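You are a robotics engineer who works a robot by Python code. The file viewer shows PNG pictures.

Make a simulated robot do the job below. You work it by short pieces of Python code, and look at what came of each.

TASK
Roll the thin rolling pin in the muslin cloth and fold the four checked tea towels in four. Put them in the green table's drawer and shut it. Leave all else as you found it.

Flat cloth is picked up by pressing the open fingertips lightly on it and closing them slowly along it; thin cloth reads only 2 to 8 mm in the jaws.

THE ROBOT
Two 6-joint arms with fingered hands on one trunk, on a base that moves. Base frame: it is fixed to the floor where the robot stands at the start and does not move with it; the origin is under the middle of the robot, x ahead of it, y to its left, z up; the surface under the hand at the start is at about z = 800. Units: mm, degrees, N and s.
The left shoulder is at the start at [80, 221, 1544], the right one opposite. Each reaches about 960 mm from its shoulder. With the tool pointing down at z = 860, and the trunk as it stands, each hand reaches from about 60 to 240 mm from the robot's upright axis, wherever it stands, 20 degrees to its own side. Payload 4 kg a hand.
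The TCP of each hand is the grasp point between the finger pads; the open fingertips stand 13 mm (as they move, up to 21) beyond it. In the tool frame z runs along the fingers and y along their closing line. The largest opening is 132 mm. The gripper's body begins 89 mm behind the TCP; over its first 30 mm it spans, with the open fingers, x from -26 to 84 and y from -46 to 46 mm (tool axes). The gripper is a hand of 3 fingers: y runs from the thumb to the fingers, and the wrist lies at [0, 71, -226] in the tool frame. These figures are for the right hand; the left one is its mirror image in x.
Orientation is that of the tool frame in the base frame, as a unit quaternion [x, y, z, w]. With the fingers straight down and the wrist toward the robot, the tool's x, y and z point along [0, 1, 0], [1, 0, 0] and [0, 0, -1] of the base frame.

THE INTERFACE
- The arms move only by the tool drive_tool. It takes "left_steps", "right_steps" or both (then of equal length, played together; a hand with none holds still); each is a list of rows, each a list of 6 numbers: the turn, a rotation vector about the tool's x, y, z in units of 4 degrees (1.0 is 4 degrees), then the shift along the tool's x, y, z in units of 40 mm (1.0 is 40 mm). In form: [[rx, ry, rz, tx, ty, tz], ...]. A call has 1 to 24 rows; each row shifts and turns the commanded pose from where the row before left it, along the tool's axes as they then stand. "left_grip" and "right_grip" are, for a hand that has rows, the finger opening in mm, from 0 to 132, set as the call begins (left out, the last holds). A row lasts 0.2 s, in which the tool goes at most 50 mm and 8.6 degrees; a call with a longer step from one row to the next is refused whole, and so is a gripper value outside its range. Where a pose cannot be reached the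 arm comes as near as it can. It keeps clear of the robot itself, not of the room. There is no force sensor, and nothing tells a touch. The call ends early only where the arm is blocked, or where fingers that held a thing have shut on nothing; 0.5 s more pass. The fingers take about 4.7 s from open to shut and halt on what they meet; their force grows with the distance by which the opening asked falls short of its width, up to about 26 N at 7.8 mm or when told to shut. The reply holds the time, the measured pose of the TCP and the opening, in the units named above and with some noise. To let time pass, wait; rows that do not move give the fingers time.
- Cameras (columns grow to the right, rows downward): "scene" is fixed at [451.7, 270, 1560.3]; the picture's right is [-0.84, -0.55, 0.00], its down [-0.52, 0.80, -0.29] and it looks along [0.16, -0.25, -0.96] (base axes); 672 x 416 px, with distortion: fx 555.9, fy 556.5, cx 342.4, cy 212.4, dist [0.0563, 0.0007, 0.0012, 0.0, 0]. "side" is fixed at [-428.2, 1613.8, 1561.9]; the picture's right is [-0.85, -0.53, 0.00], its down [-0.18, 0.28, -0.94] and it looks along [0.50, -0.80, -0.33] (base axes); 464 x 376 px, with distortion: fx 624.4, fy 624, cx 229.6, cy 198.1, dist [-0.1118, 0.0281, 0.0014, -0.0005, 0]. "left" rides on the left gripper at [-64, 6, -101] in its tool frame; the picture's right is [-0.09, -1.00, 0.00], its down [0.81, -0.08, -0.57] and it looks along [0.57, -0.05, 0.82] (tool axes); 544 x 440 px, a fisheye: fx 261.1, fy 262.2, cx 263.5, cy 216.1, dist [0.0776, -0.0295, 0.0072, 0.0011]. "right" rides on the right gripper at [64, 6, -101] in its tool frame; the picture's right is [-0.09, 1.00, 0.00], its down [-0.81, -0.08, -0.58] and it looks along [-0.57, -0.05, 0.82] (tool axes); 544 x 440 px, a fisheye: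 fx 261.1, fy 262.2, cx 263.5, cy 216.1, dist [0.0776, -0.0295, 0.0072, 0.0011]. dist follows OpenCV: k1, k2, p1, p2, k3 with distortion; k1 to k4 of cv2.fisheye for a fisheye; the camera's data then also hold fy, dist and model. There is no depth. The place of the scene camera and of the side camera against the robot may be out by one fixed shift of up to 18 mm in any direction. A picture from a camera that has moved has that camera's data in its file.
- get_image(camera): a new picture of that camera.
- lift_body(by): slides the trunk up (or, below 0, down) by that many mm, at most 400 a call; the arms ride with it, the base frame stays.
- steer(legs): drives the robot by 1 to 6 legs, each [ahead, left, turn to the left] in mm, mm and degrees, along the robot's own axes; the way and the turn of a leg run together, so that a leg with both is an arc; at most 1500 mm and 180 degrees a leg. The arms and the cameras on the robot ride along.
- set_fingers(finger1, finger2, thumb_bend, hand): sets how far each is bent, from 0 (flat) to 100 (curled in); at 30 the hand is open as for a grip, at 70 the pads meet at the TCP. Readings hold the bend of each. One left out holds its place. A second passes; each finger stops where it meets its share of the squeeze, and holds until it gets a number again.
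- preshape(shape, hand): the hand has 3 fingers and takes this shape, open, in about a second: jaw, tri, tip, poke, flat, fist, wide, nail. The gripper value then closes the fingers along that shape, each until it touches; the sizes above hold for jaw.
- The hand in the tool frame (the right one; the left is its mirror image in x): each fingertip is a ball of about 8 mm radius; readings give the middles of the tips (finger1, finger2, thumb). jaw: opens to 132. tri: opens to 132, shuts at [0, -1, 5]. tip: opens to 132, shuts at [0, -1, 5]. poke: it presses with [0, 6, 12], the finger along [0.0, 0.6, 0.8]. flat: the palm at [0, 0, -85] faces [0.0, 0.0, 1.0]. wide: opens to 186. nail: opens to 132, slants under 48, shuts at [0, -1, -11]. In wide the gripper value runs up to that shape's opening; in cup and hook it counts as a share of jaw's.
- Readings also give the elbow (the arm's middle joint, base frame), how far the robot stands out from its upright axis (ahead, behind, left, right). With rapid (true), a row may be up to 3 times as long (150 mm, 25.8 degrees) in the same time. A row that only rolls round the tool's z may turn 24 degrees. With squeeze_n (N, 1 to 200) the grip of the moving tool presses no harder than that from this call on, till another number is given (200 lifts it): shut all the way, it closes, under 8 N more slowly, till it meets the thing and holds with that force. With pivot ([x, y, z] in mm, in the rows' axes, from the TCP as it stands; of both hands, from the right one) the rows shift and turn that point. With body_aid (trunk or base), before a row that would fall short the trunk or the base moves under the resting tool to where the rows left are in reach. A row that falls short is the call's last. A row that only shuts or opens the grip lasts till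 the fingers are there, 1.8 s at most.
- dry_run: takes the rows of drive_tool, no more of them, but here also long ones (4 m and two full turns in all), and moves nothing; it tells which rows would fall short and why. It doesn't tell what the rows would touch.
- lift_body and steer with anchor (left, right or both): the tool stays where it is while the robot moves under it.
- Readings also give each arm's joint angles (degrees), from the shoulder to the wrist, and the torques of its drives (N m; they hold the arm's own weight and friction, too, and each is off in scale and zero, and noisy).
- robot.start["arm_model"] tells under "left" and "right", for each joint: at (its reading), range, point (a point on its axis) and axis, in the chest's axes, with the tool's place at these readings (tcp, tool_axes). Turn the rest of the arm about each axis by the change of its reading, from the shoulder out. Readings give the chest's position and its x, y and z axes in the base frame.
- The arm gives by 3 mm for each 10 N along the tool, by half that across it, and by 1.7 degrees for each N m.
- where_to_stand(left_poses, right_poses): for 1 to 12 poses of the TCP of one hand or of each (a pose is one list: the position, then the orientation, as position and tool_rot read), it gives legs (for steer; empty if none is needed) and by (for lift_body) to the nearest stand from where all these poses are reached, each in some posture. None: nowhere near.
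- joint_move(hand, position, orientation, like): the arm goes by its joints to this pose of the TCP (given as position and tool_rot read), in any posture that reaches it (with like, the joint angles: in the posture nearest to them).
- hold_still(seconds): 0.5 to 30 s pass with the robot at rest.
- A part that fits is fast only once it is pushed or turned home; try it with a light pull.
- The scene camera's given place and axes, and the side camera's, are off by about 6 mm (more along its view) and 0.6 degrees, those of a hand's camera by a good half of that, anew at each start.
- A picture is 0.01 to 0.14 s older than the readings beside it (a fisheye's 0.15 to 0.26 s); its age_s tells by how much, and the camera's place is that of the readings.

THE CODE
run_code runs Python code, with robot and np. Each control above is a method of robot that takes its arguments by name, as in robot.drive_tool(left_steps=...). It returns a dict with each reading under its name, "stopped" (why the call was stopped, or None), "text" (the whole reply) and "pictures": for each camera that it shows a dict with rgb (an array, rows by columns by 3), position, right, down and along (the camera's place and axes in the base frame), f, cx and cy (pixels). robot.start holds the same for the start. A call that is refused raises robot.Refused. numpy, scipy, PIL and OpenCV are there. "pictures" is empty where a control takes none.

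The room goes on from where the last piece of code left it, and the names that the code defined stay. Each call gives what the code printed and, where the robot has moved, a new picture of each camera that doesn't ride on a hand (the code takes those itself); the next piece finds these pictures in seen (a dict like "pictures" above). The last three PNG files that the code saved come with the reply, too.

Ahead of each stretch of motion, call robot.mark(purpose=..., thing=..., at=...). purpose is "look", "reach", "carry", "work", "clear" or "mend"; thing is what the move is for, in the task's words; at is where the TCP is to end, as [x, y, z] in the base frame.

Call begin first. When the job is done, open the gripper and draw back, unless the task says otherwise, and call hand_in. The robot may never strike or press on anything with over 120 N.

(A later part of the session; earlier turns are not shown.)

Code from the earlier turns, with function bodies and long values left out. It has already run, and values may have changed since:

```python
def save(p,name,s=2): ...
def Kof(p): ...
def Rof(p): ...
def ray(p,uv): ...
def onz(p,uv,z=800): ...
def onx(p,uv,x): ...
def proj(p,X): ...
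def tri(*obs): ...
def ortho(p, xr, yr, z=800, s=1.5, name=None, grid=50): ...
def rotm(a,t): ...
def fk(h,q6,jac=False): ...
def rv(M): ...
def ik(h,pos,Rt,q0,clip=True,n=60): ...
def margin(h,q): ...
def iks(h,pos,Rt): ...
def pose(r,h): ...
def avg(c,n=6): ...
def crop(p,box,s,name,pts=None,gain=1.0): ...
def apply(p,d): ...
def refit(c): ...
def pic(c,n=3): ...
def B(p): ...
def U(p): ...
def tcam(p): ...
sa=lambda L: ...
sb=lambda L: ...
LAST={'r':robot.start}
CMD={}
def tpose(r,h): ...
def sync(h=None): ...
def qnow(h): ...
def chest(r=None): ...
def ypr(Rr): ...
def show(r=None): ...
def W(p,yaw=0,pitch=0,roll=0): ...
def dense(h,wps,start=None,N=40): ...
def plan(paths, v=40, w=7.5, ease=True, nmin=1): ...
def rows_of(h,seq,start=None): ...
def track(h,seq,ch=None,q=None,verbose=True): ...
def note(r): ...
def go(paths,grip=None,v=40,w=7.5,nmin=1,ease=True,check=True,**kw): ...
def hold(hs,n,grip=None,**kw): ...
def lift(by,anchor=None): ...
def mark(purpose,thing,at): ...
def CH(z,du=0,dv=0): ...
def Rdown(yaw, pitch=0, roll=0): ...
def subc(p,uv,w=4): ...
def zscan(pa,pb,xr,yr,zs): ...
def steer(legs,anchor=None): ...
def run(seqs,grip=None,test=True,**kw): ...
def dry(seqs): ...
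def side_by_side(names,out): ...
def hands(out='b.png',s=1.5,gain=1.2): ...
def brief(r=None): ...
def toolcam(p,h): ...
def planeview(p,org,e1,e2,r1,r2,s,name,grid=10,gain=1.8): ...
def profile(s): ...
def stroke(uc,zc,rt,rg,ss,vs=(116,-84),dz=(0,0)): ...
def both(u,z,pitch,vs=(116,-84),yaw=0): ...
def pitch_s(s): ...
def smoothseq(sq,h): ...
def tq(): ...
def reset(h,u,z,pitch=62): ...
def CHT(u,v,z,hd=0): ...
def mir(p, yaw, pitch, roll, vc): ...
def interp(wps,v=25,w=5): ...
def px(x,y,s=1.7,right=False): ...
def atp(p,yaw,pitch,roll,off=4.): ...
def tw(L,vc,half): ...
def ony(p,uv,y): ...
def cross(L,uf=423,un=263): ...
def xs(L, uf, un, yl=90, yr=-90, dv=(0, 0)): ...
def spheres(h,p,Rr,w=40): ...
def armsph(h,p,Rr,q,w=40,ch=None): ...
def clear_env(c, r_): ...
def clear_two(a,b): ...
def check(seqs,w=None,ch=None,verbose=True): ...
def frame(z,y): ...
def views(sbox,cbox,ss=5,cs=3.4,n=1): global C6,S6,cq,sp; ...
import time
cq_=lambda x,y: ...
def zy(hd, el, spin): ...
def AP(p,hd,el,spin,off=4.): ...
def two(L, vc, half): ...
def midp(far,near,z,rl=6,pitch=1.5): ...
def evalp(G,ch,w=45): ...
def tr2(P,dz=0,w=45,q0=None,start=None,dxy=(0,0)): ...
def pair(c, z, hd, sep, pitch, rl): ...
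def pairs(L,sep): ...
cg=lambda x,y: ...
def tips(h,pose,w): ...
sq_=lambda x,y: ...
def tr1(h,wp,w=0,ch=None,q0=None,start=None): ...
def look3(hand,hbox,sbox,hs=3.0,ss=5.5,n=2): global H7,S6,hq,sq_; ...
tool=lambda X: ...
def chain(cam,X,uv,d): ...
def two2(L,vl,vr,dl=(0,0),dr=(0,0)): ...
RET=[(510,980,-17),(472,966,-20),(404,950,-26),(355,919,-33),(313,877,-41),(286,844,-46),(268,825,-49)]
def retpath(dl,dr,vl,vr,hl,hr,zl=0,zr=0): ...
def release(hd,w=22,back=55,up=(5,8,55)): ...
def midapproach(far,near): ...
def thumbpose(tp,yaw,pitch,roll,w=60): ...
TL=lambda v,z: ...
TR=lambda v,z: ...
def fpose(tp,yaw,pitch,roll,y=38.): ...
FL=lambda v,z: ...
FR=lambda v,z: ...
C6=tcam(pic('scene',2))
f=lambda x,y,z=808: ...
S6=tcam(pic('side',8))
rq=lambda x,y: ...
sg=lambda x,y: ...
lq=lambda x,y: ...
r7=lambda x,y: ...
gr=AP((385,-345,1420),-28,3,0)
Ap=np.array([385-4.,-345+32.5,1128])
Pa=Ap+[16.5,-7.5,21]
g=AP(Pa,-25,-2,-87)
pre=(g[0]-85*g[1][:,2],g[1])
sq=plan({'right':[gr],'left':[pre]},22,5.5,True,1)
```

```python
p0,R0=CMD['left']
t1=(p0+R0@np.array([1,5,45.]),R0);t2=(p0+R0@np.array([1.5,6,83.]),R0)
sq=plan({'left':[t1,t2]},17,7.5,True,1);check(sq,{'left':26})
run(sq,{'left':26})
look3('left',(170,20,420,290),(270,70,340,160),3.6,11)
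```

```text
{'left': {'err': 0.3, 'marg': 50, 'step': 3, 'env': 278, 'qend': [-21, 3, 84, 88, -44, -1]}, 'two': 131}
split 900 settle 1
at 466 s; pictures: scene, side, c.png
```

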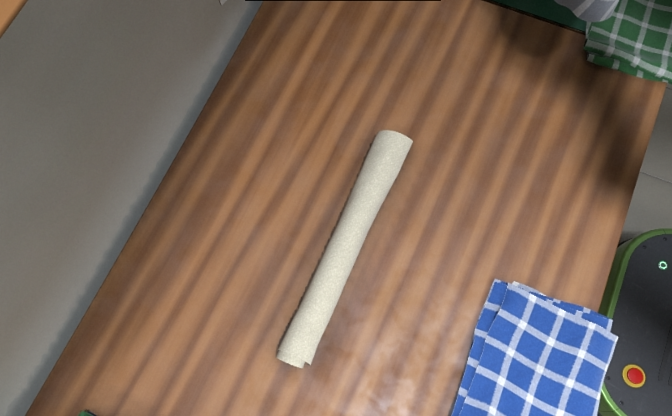

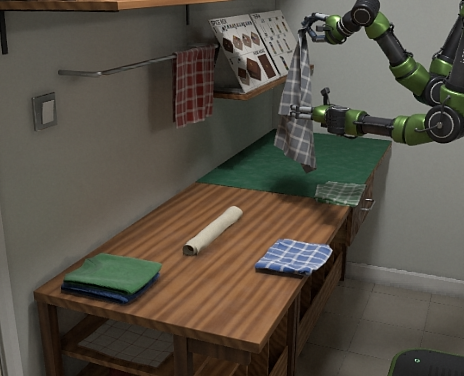

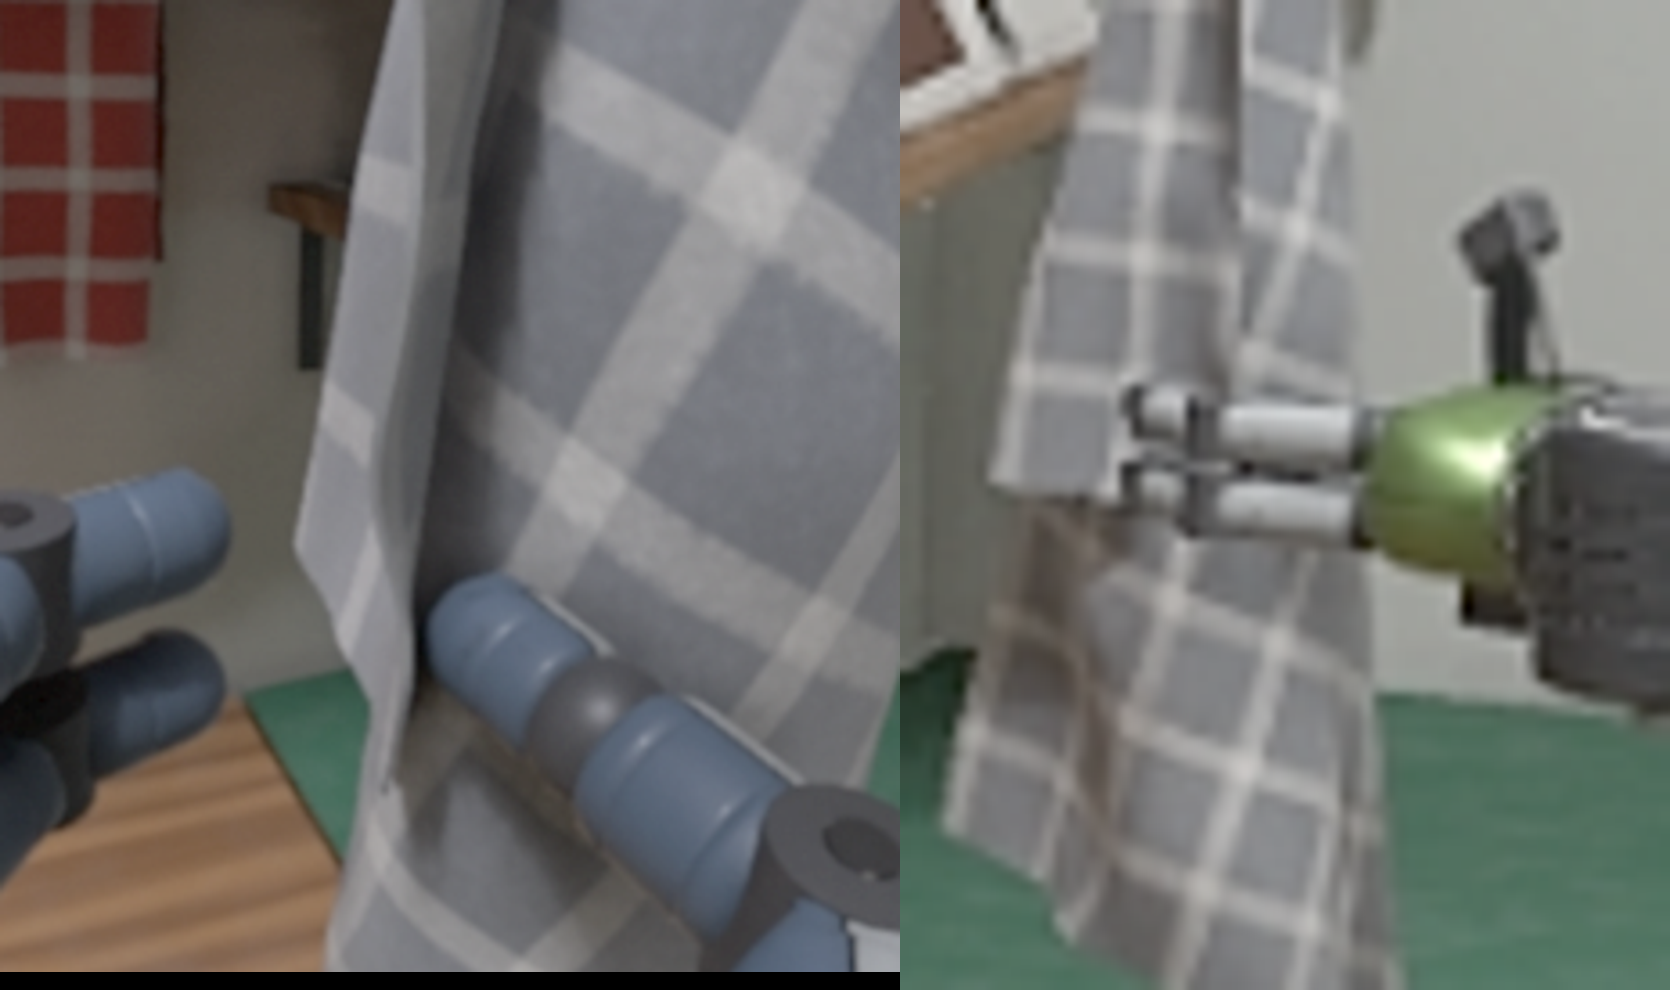

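```python
import inspect
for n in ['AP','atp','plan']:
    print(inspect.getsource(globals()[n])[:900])
print(RET)
p,Rr=tpose(LAST['r'],'left');print(p,Rr.round(2))
print(tpose(LAST['r'],'right'))
S6=tcam(pic('side',4));crop(S6,(0,0,464,376),2.4,'a.png',gain=1.3)
hands()
uv=proj(S6,np.array([p]));print(uv)
look3('left',(100,80,440,400),(int(uv[0][0])-45,int(uv[0][1])-70,int(uv[0][0])+45,int(uv[0][1])+70),hs=2.8,ss=6.4)
```

```text
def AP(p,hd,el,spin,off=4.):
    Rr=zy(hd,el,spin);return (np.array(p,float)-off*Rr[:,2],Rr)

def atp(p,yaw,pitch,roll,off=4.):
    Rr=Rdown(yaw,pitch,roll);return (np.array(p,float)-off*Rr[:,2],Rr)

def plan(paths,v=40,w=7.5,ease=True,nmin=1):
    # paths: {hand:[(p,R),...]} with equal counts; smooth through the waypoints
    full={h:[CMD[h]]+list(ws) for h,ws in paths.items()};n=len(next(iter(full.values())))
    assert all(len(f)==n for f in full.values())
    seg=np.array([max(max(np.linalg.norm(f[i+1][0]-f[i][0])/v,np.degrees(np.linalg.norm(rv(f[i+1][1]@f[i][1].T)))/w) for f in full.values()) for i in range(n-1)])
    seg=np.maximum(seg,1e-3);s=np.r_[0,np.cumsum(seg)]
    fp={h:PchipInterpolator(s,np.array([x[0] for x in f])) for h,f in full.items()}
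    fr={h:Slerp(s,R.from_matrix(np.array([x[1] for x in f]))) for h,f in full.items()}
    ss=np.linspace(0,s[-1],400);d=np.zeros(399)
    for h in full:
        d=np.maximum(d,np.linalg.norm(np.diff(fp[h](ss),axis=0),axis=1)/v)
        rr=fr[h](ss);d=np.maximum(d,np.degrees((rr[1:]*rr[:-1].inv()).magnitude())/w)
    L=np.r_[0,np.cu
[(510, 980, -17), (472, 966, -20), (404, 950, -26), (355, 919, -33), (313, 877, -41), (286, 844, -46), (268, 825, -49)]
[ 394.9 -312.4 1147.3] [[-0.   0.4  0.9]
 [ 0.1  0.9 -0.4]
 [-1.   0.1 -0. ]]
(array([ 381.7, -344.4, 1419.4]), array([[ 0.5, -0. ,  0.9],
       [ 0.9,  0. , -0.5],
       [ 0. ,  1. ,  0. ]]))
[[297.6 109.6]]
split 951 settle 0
at 466 s; pictures: a.png, b.png, c.png
```

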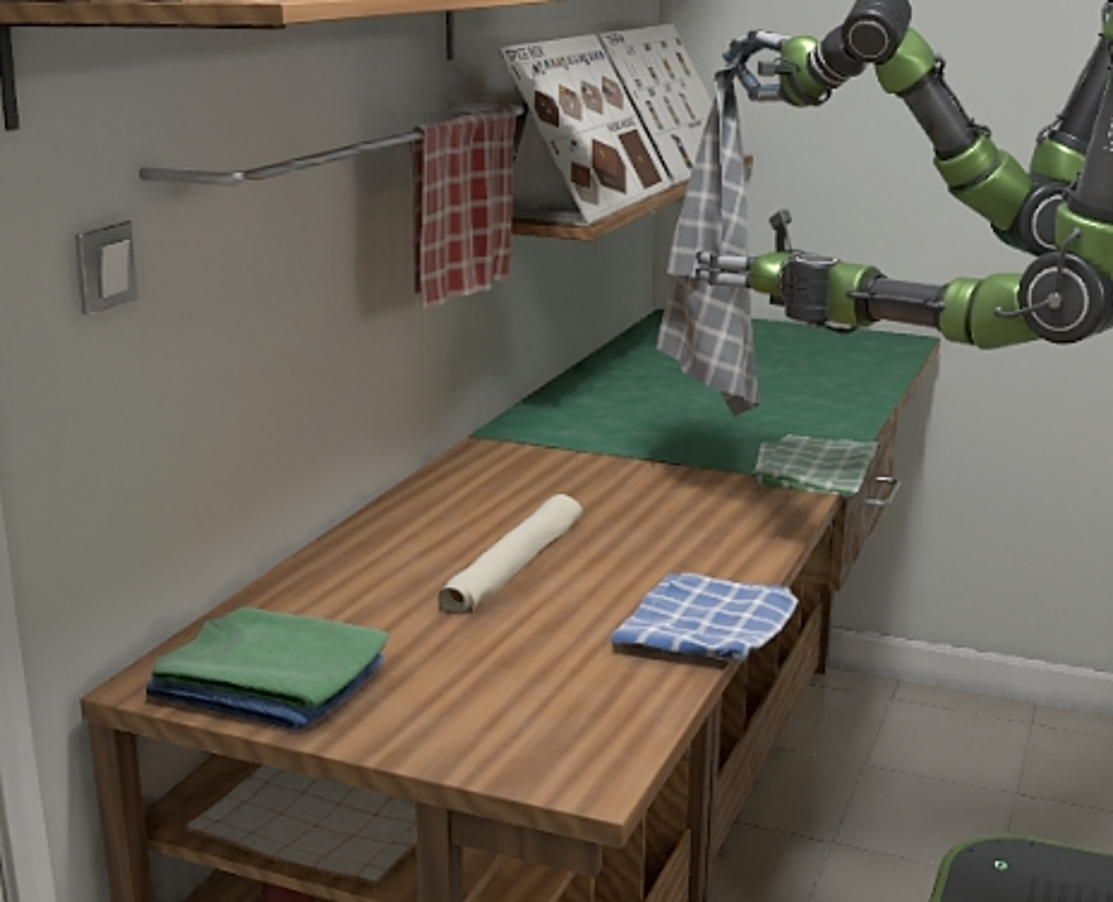

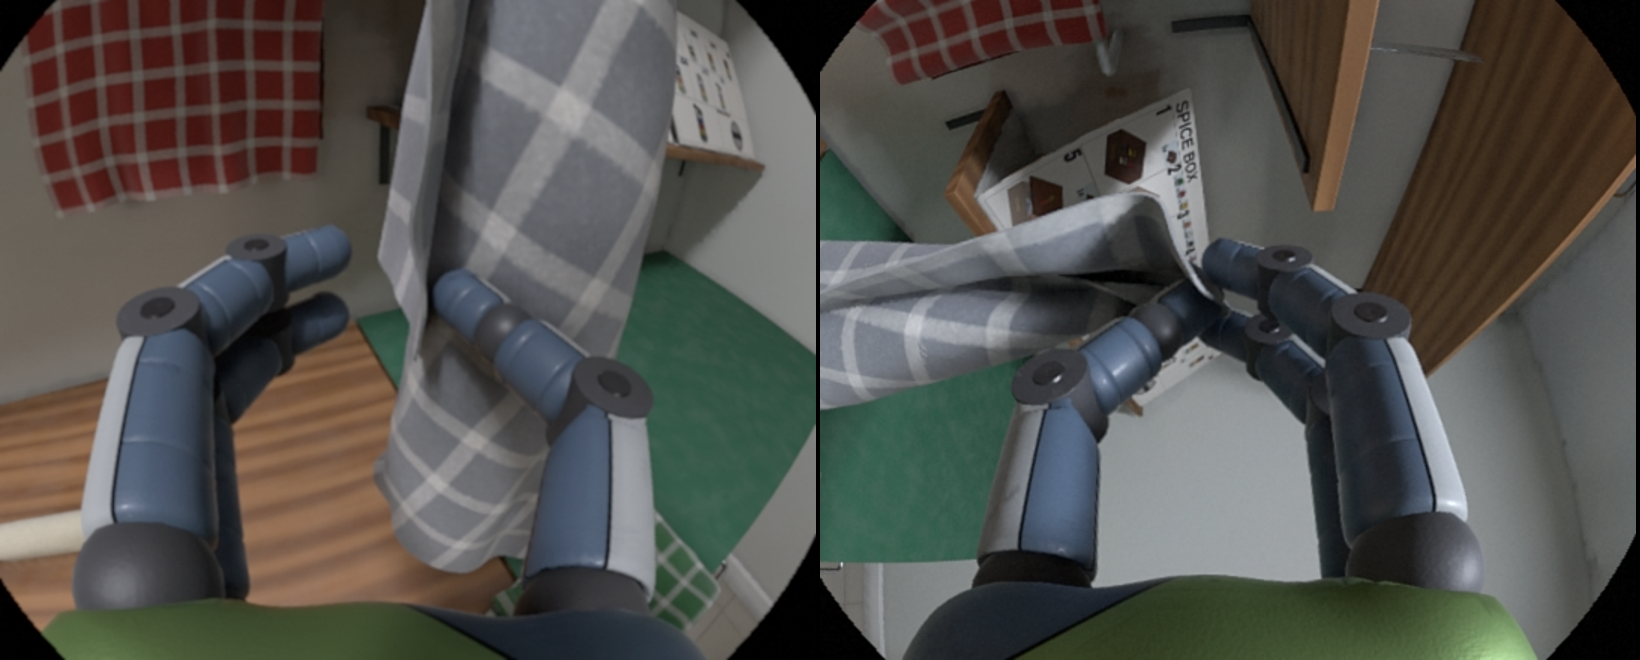

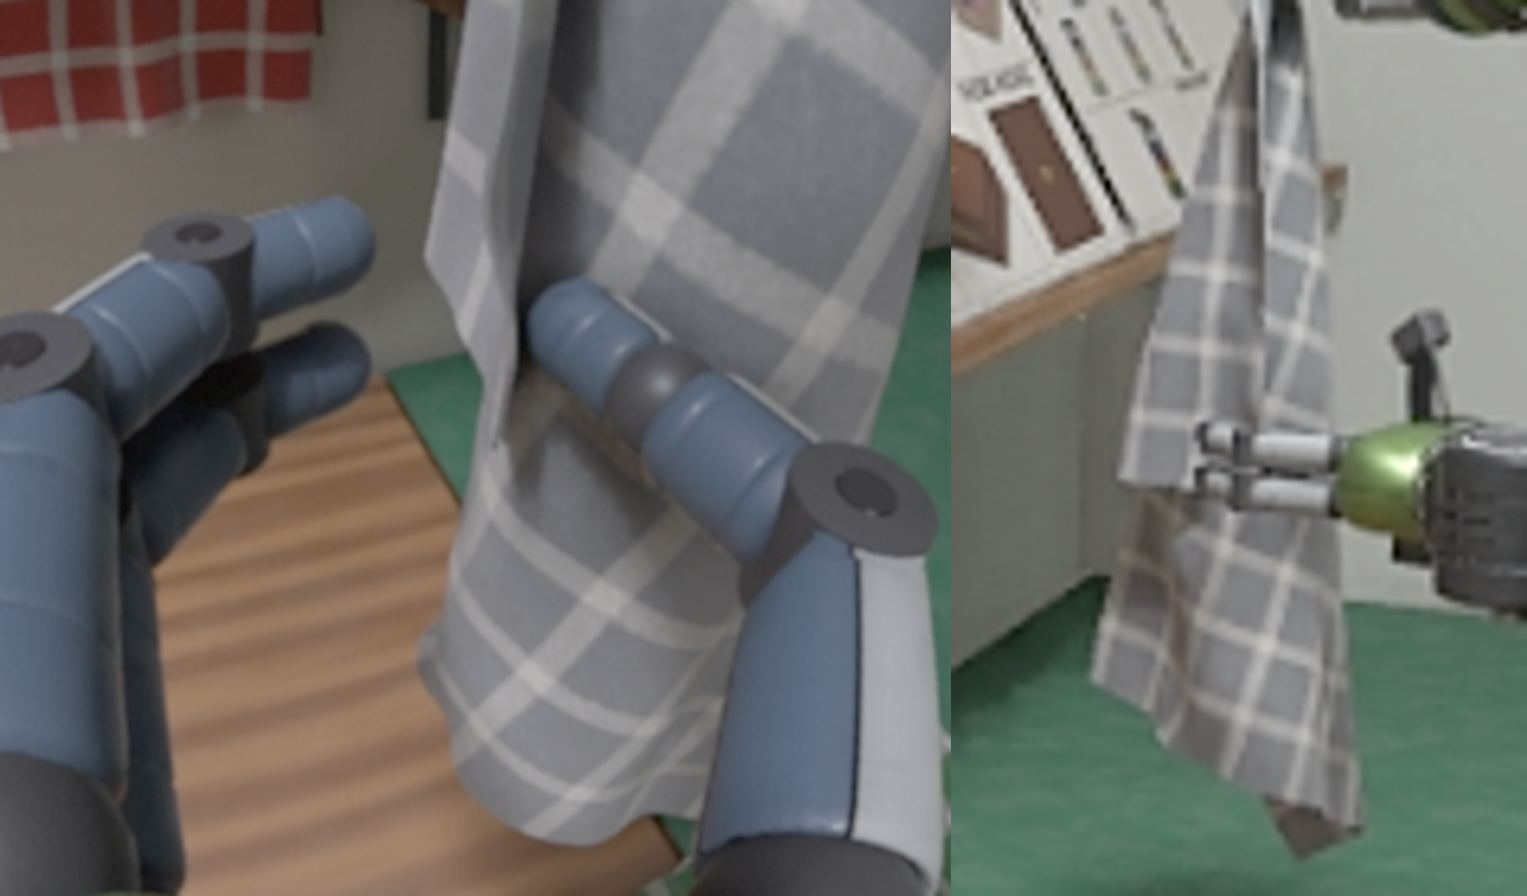

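```python
def planehit(S,a,b,H,uv):
    o=np.array(S['position'],float);n=np.cross(ray(S,a)[0],ray(S,b)[0]);d=ray(H,uv)[0];h=np.array(H['position'],float)
    t=(o-h)@n/(d@n);return h+t*d
for pt in[(495,448),(518,350),(530,220),(552,30)]:
    X=planehit(S6,sq_(1263,300),sq_(1259,420),H7,hq(*pt));print(pt,X.round(),tool(X))
X,e=tri((H7,hq(428,255)),(S6,sq_(1120,482)));print('outer fold',X,e,tool(X))
# check on the fingertips
for nm,t in zip('12t',tips('left',CMD['left'],26)[:3]):
    a=proj(H7,t[None])[0];b=proj(S6,t[None])[0];print(nm,t,((a[0]+.5-100)*2.8).round(),((a[1]+.5-80)*2.8).round(),(951+(b[0]+.5-252)*6.4).round(),((b[1]+.5-39)*6.4).round())
# rays in tool frame
for pt in[(495,448),(518,350),(485,380),(428,255)]:
    d=ray(H7,hq(*pt))[0];h=np.array(H7['position']);print(pt,[tool(h+d*t) for t in(110,125,140,155)])
```

```text
(495, 448) [ 390. -318. 1127.] [19.8 -8.1 -1.5]
(518, 350) [ 391. -321. 1147.] [-0.  -9.6  0.1]
(530, 220) [ 391. -321. 1170.] [-23.2  -8.2  -0.6]
(552, 30) [ 392. -322. 1198.] [-50.8  -7.5  -0.8]
outer fold [ 470.9 -339.  1121.8] [0.4, 0.4] [22.9  6.6 81.1]
1 [ 408. -294. 1137.] 333.0 377.0 1211.0 479.0
2 [ 408. -296. 1161.] 336.0 253.0 1213.0 433.0
t [ 389. -333. 1147.] 585.0 340.0 1268.0 450.0
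(495, 448) [array([  6.5,  -5.9, -17.4]), array([16.1, -7.5, -6. ]), array([25.7, -9.1,  5.5]), array([ 35.2, -10.7,  16.9])]
(518, 350) [array([-5.7, -8.2, -8.9]), array([  2.2, -10.2,   3.7]), array([ 10.1, -12.1,  16.3]), array([ 18. , -14. ,  28.9])]
(485, 380) [array([ -1.3,  -3.7, -11.2]), array([ 7.2, -5. ,  1.1]), array([15.7, -6.3, 13.4]), array([24.1, -7.6, 25.7])]
(428, 255) [array([-16.6,   6.3,  -1.9]), array([-10.2,   6.4,  11.7]), array([-3.8,  6.5, 25.2]), array([ 2.6,  6.5, 38.8])]
at 466 s; pictures: none, as the robot has not moved
```

```python
p0=CMD['left'][0]+4*CMD['left'][1][:,2];print(p0)
d=np.array([np.cos(np.radians(-18)),np.sin(np.radians(-18)),0])
tg=p0+d*18+np.array([-1,-3,-1])
G=AP(tg,-34,-2,-87)
sq=plan({'left':[G]},10,5,True,2);check(sq,{'left':20})
mark('reach','grey checked tea towel',G[0])
run(sq,{'left':20})
p,Rr=tpose(LAST['r'],'left');print(p)
look3('left',(100,80,440,400),(252,39,342,179),hs=2.8,ss=6.4)
```

```text
[ 398.2 -313.6 1147.9]
{'left': {'err': 0.1, 'marg': 58, 'step': 5, 'env': 261, 'qend': [-16, 9, 77, 89, -57, -4]}, 'two': 132}
[ 411.1 -320.7 1146.4]
split 951 settle 1
at 469 s; pictures: scene, side, c.png
```

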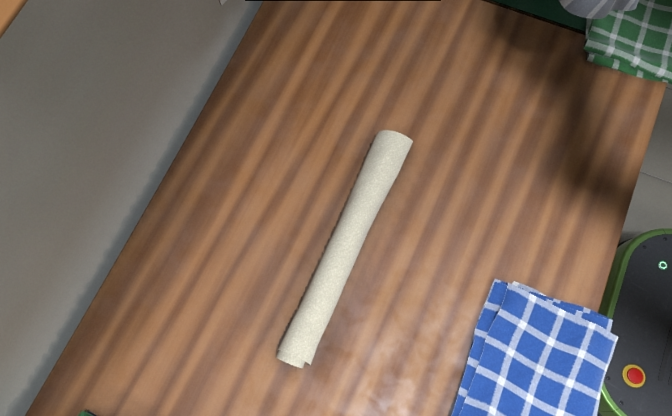

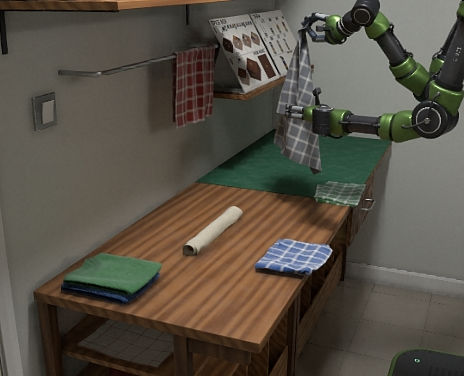

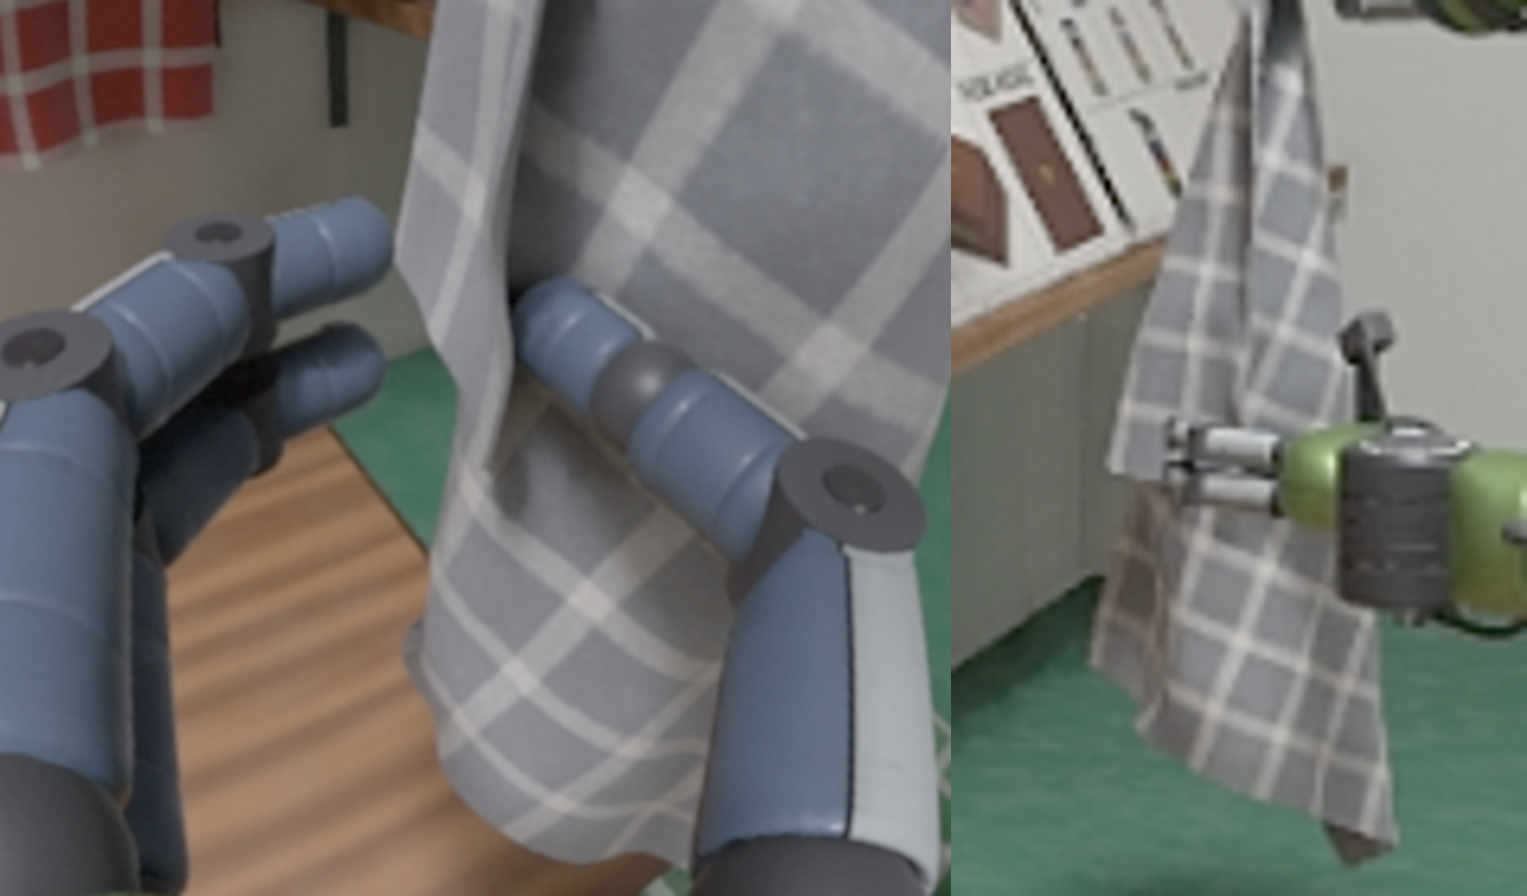

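```python
for pt in[(487,474),(508,350),(508,220),(530,30)]:
    X=planehit(S6,sq_(1247,300),sq_(1238,415),H7,hq(*pt));print(pt,X.round(),tool(X))
X,e=tri((H7,hq(396,250)),(S6,sq_(1110,470)));print('outer fold',X,e,tool(X))
```

```text
(487, 474) [ 405. -323. 1121.] [25.2 -7.2 -2.7]
(508, 350) [ 404. -325. 1148.] [-1.8 -7.4 -3.4]
(508, 220) [ 402. -321. 1172.] [-25.5  -4.1  -8. ]
(530, 30) [ 401. -322. 1198.] [-51.2  -3.6  -9.5]
outer fold [ 479.4 -347.5 1126.1] [0.5, 0.5] [18.4 14.9 72.3]
at 469 s; pictures: none, as the robot has not moved
```

```python
p0=CMD['left'][0]+4*CMD['left'][1][:,2]
d=np.array([np.cos(np.radians(-26)),np.sin(np.radians(-26)),0])
tg=p0+d*16+np.array([0,0,-3])
G=AP(tg,-36,-2,-87)
sq=plan({'left':[G]},10,5,True,2);check(sq,{'left':20})
mark('reach','grey checked tea towel',G[0])
run(sq)
r=hold(['left'],2,{'left':0})
print(r['left_width'],r['right_width'])
p,Rr=tpose(LAST['r'],'left');print(p)
look3('left',(100,80,440,400),(242,39,332,179),hs=2.8,ss=6.4)
```

```text
{'left': {'err': 0.3, 'marg': 56, 'step': 3, 'env': 244, 'qend': [-16, 12, 72, 89, -59, -6]}, 'two': 136}
0.0 0.0
[ 426.2 -327.6 1143.7]
split 951 settle 0
at 474 s; pictures: scene, side, c.png
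```

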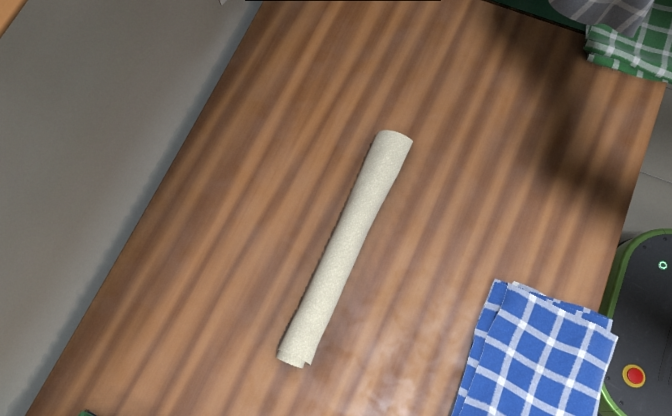

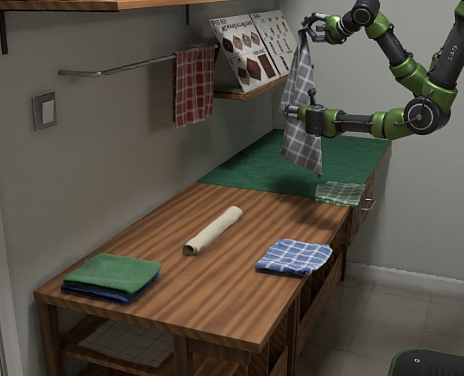

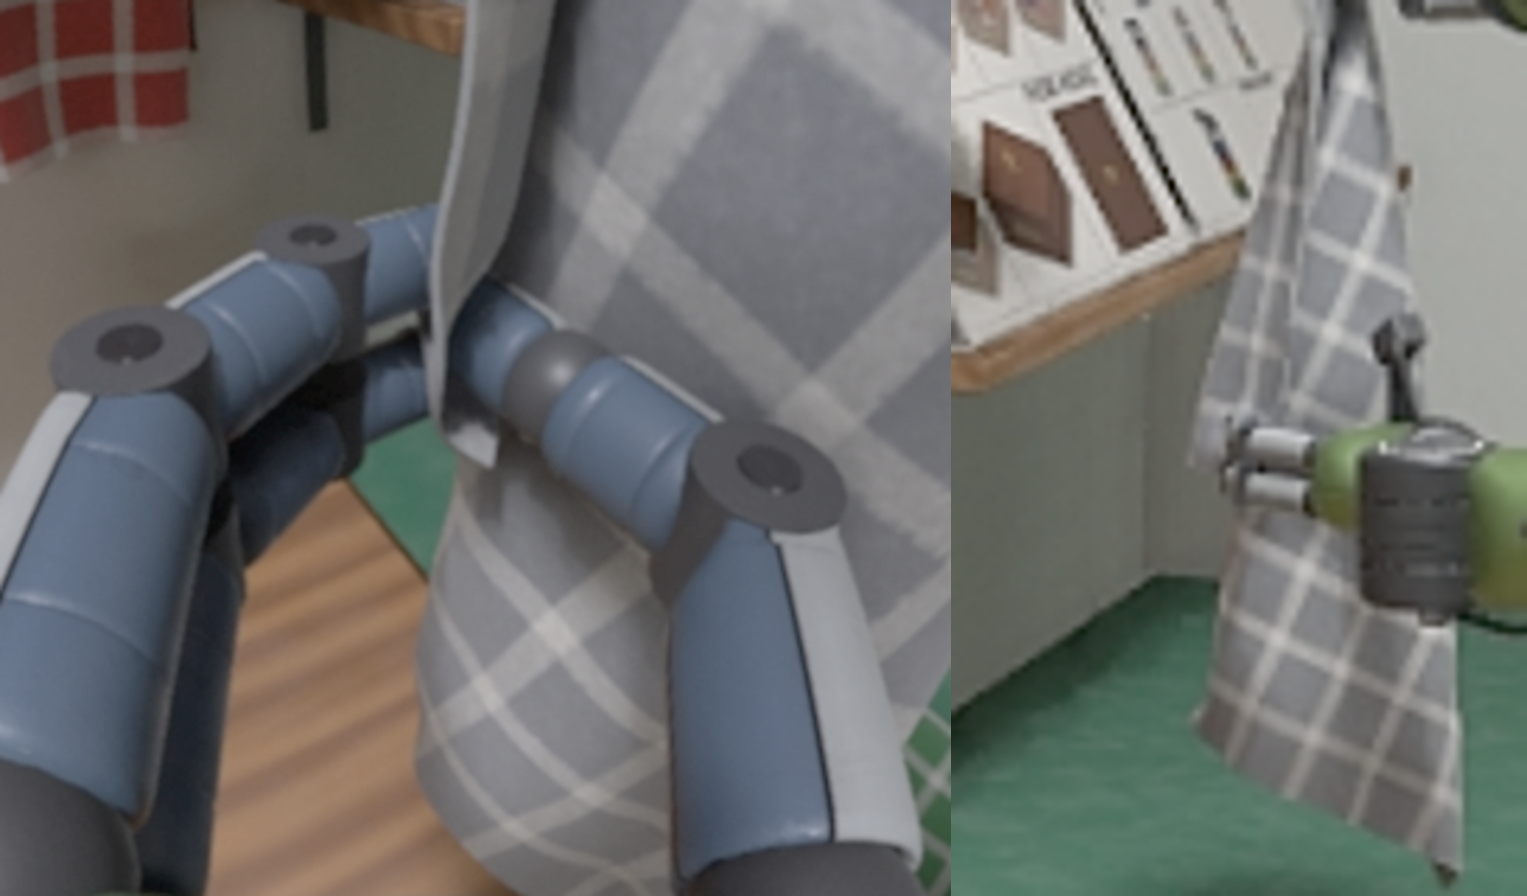

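```python
P={'right':[AP((375,-352,1420),-10,3,0),AP((358,-360,1400),12,3,0),AP((340,-363,1325),32,3,0)],
   'left':[AP((402,-220,1190),-30,0,-60),AP((368,-130,1268),-24,2,-30),AP((340,-93,1325),-18,3,0)]}
sq=plan(P,30,7,True,1);check(sq,{'left':0,'right':0})
print([round(float(np.linalg.norm((a[0]+4*a[1][:,2])-(b[0]+4*b[1][:,2])))) for a,b in zip(sq['left'],sq['right'])])
print(dry(sq))
```

```text
{'left': {'err': 0.2, 'marg': 10, 'step': 6, 'env': 253, 'qend': [-2, -10, 137, 13, -75, -13]}, 'right': {'err': 0.3, 'marg': 6, 'step': 7, 'env': 170, 'qend': [6, -5, 132, 30, -82, -30]}, 'two': 138}
[277, 272, 269, 267, 267, 266, 265, 265, 265, 265, 265, 266, 268, 269, 270]
[]
at 474 s; pictures: scene, side
```

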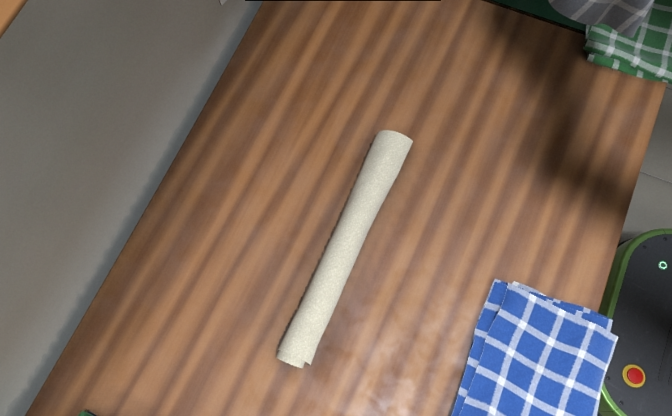

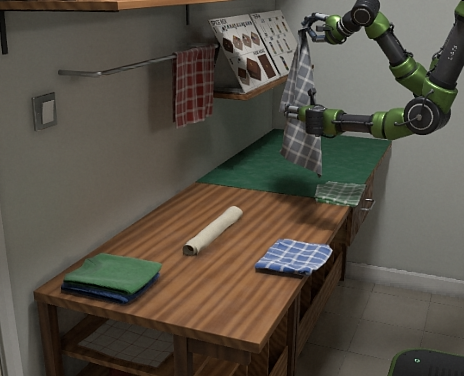

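```python
mark('work','grey checked tea towel',(340,-93,1325))
r=run(sq);print(r['left_width'],r['right_width'])
hands();S6=tcam(pic('side',3));crop(S6,(220,0,400,220),4.4,'a.png',gain=1.3)
```

```text
0.0 0.0
at 481 s; pictures: scene, side, b.png, a.png
```

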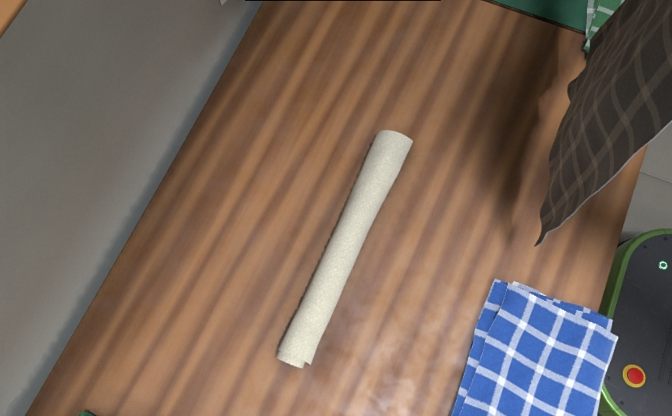

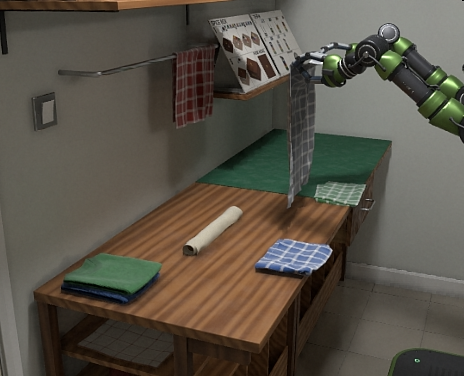

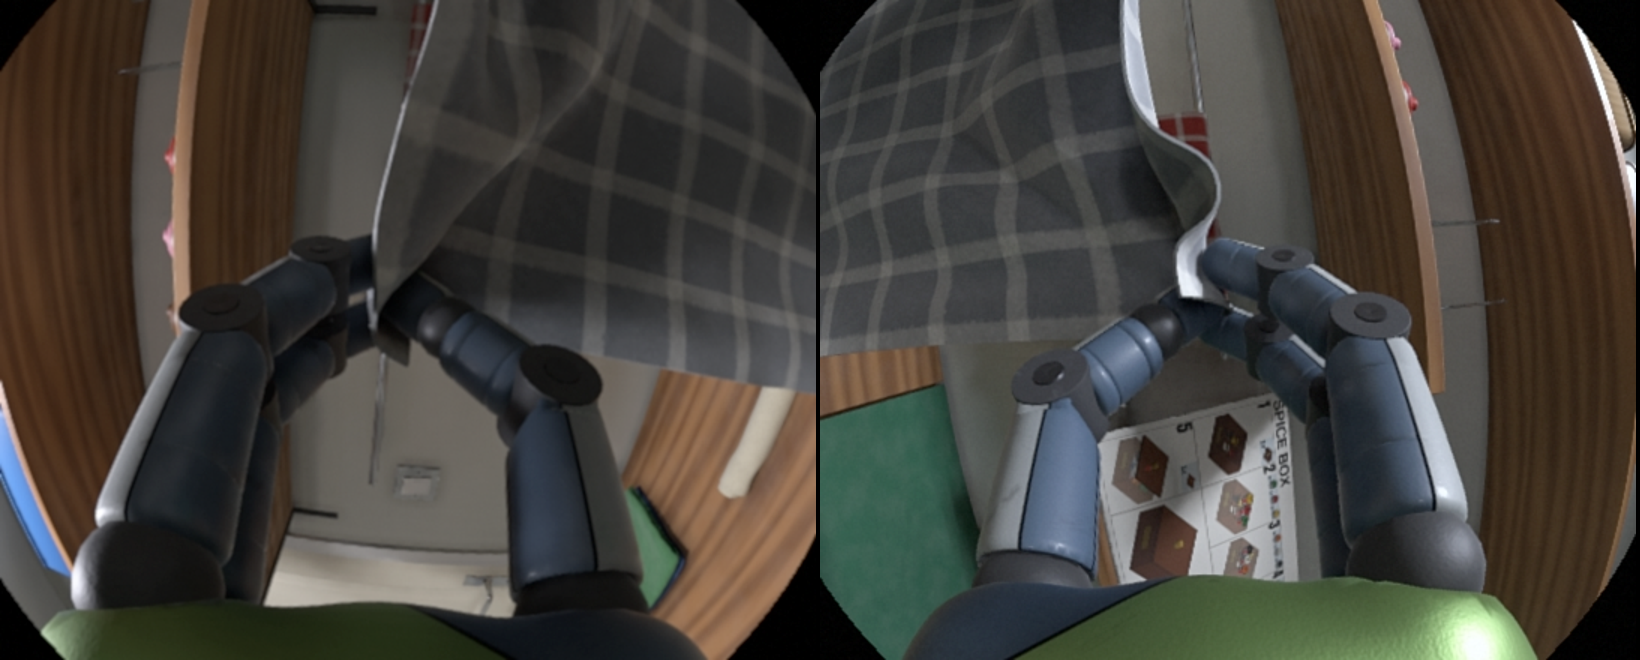

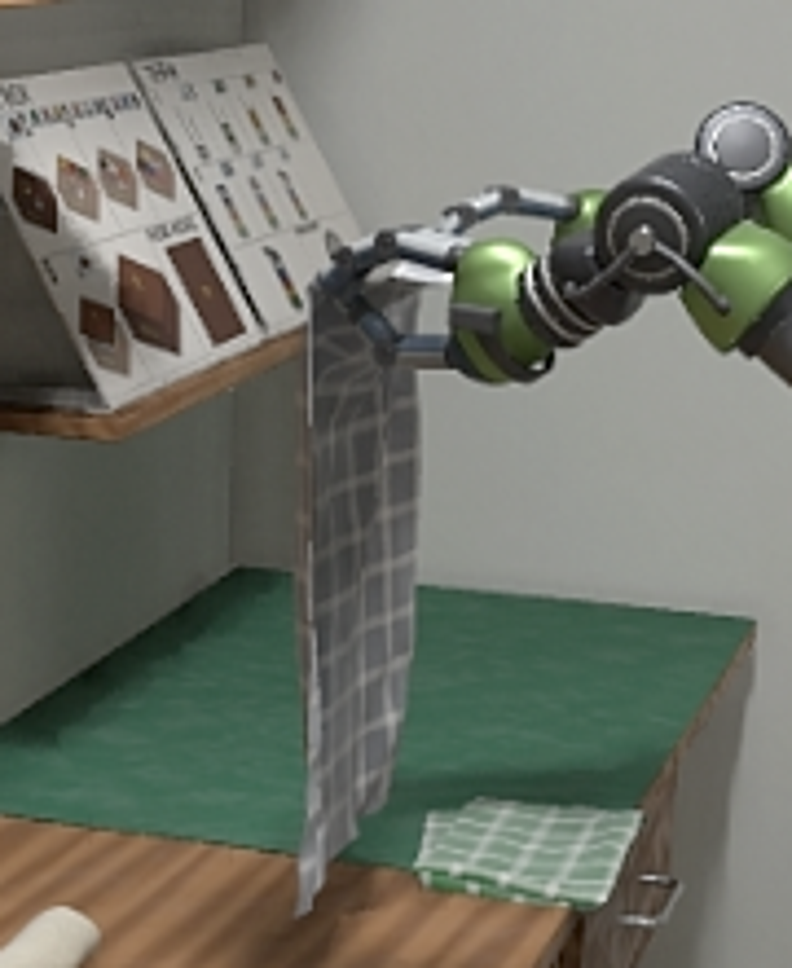

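```python
views((270,150,330,220),(500,40,672,260),ss=11,cs=3.6,n=3)
X,e=tri((C6,(535,246)),(S6,(287.3,208)));print(X,e)
print(chest()[0], np.degrees(np.arctan2(chest()[1][1,0],chest()[1][0,0])))
```

```text
[343.6 -59.4 894.7] [0.3, 0.3]
[-229.5 -229.9 1584.8] -0.4365788239450975
at 481 s; pictures: c.png
```

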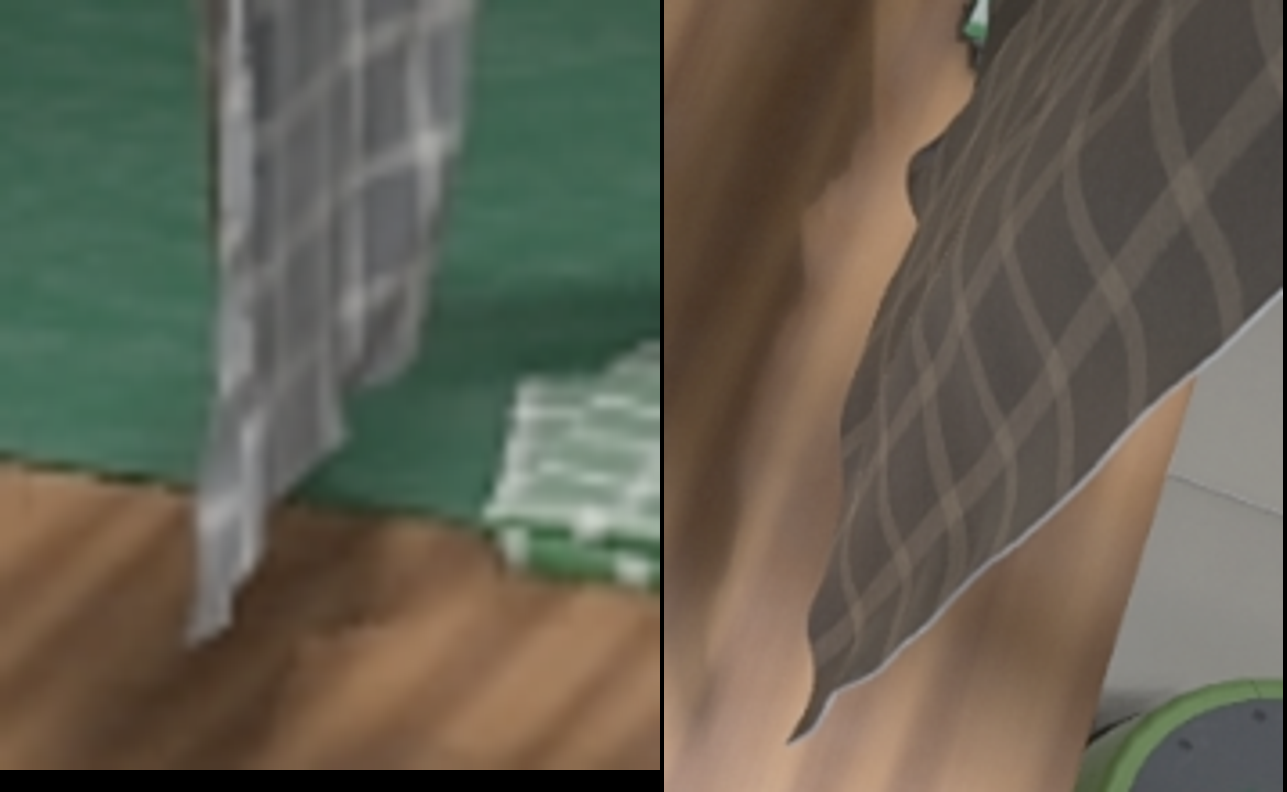

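```python
mark('work','grey checked tea towel',(553,-93,1000))
steer([[-160,0,0]]);lift(-125);steer([[85,0,0]])
print(chest()[0]);print(CMD['left'][0],CMD['right'][0])
vl,vr=-93,-364
sq=plan(two2([(350,1178,-16,42,-2),(450,1098,-14,40,-8),(553,1000,-12,36,-13)],vl,vr),30,7,True,1);check(sq,{'left':0,'right':0})
run(sq)
C6=tcam(pic('scene',3));ortho(C6,(180,620),(-480,20),803,2,'a.png')
S6=tcam(pic('side',3));crop(S6,(190,90,380,270),5,'c.png',gain=1.3);hands()
```

```text
[-306.8 -229.1 1459.8]
[ 259.9  -91.2 1200. ] [ 260.5 -365.6 1201.1]
{'left': {'err': 0.0, 'marg': 13, 'step': 9, 'env': 153, 'qend': [-4, 34, 54, 6, -51, -10]}, 'right': {'err': 0.0, 'marg': 18, 'step': 10, 'env': 128, 'qend': [3, 44, 35, 28, -53, -51]}, 'two': 195}
at 492 s; pictures: scene, side, a.png, c.png, b.png
```

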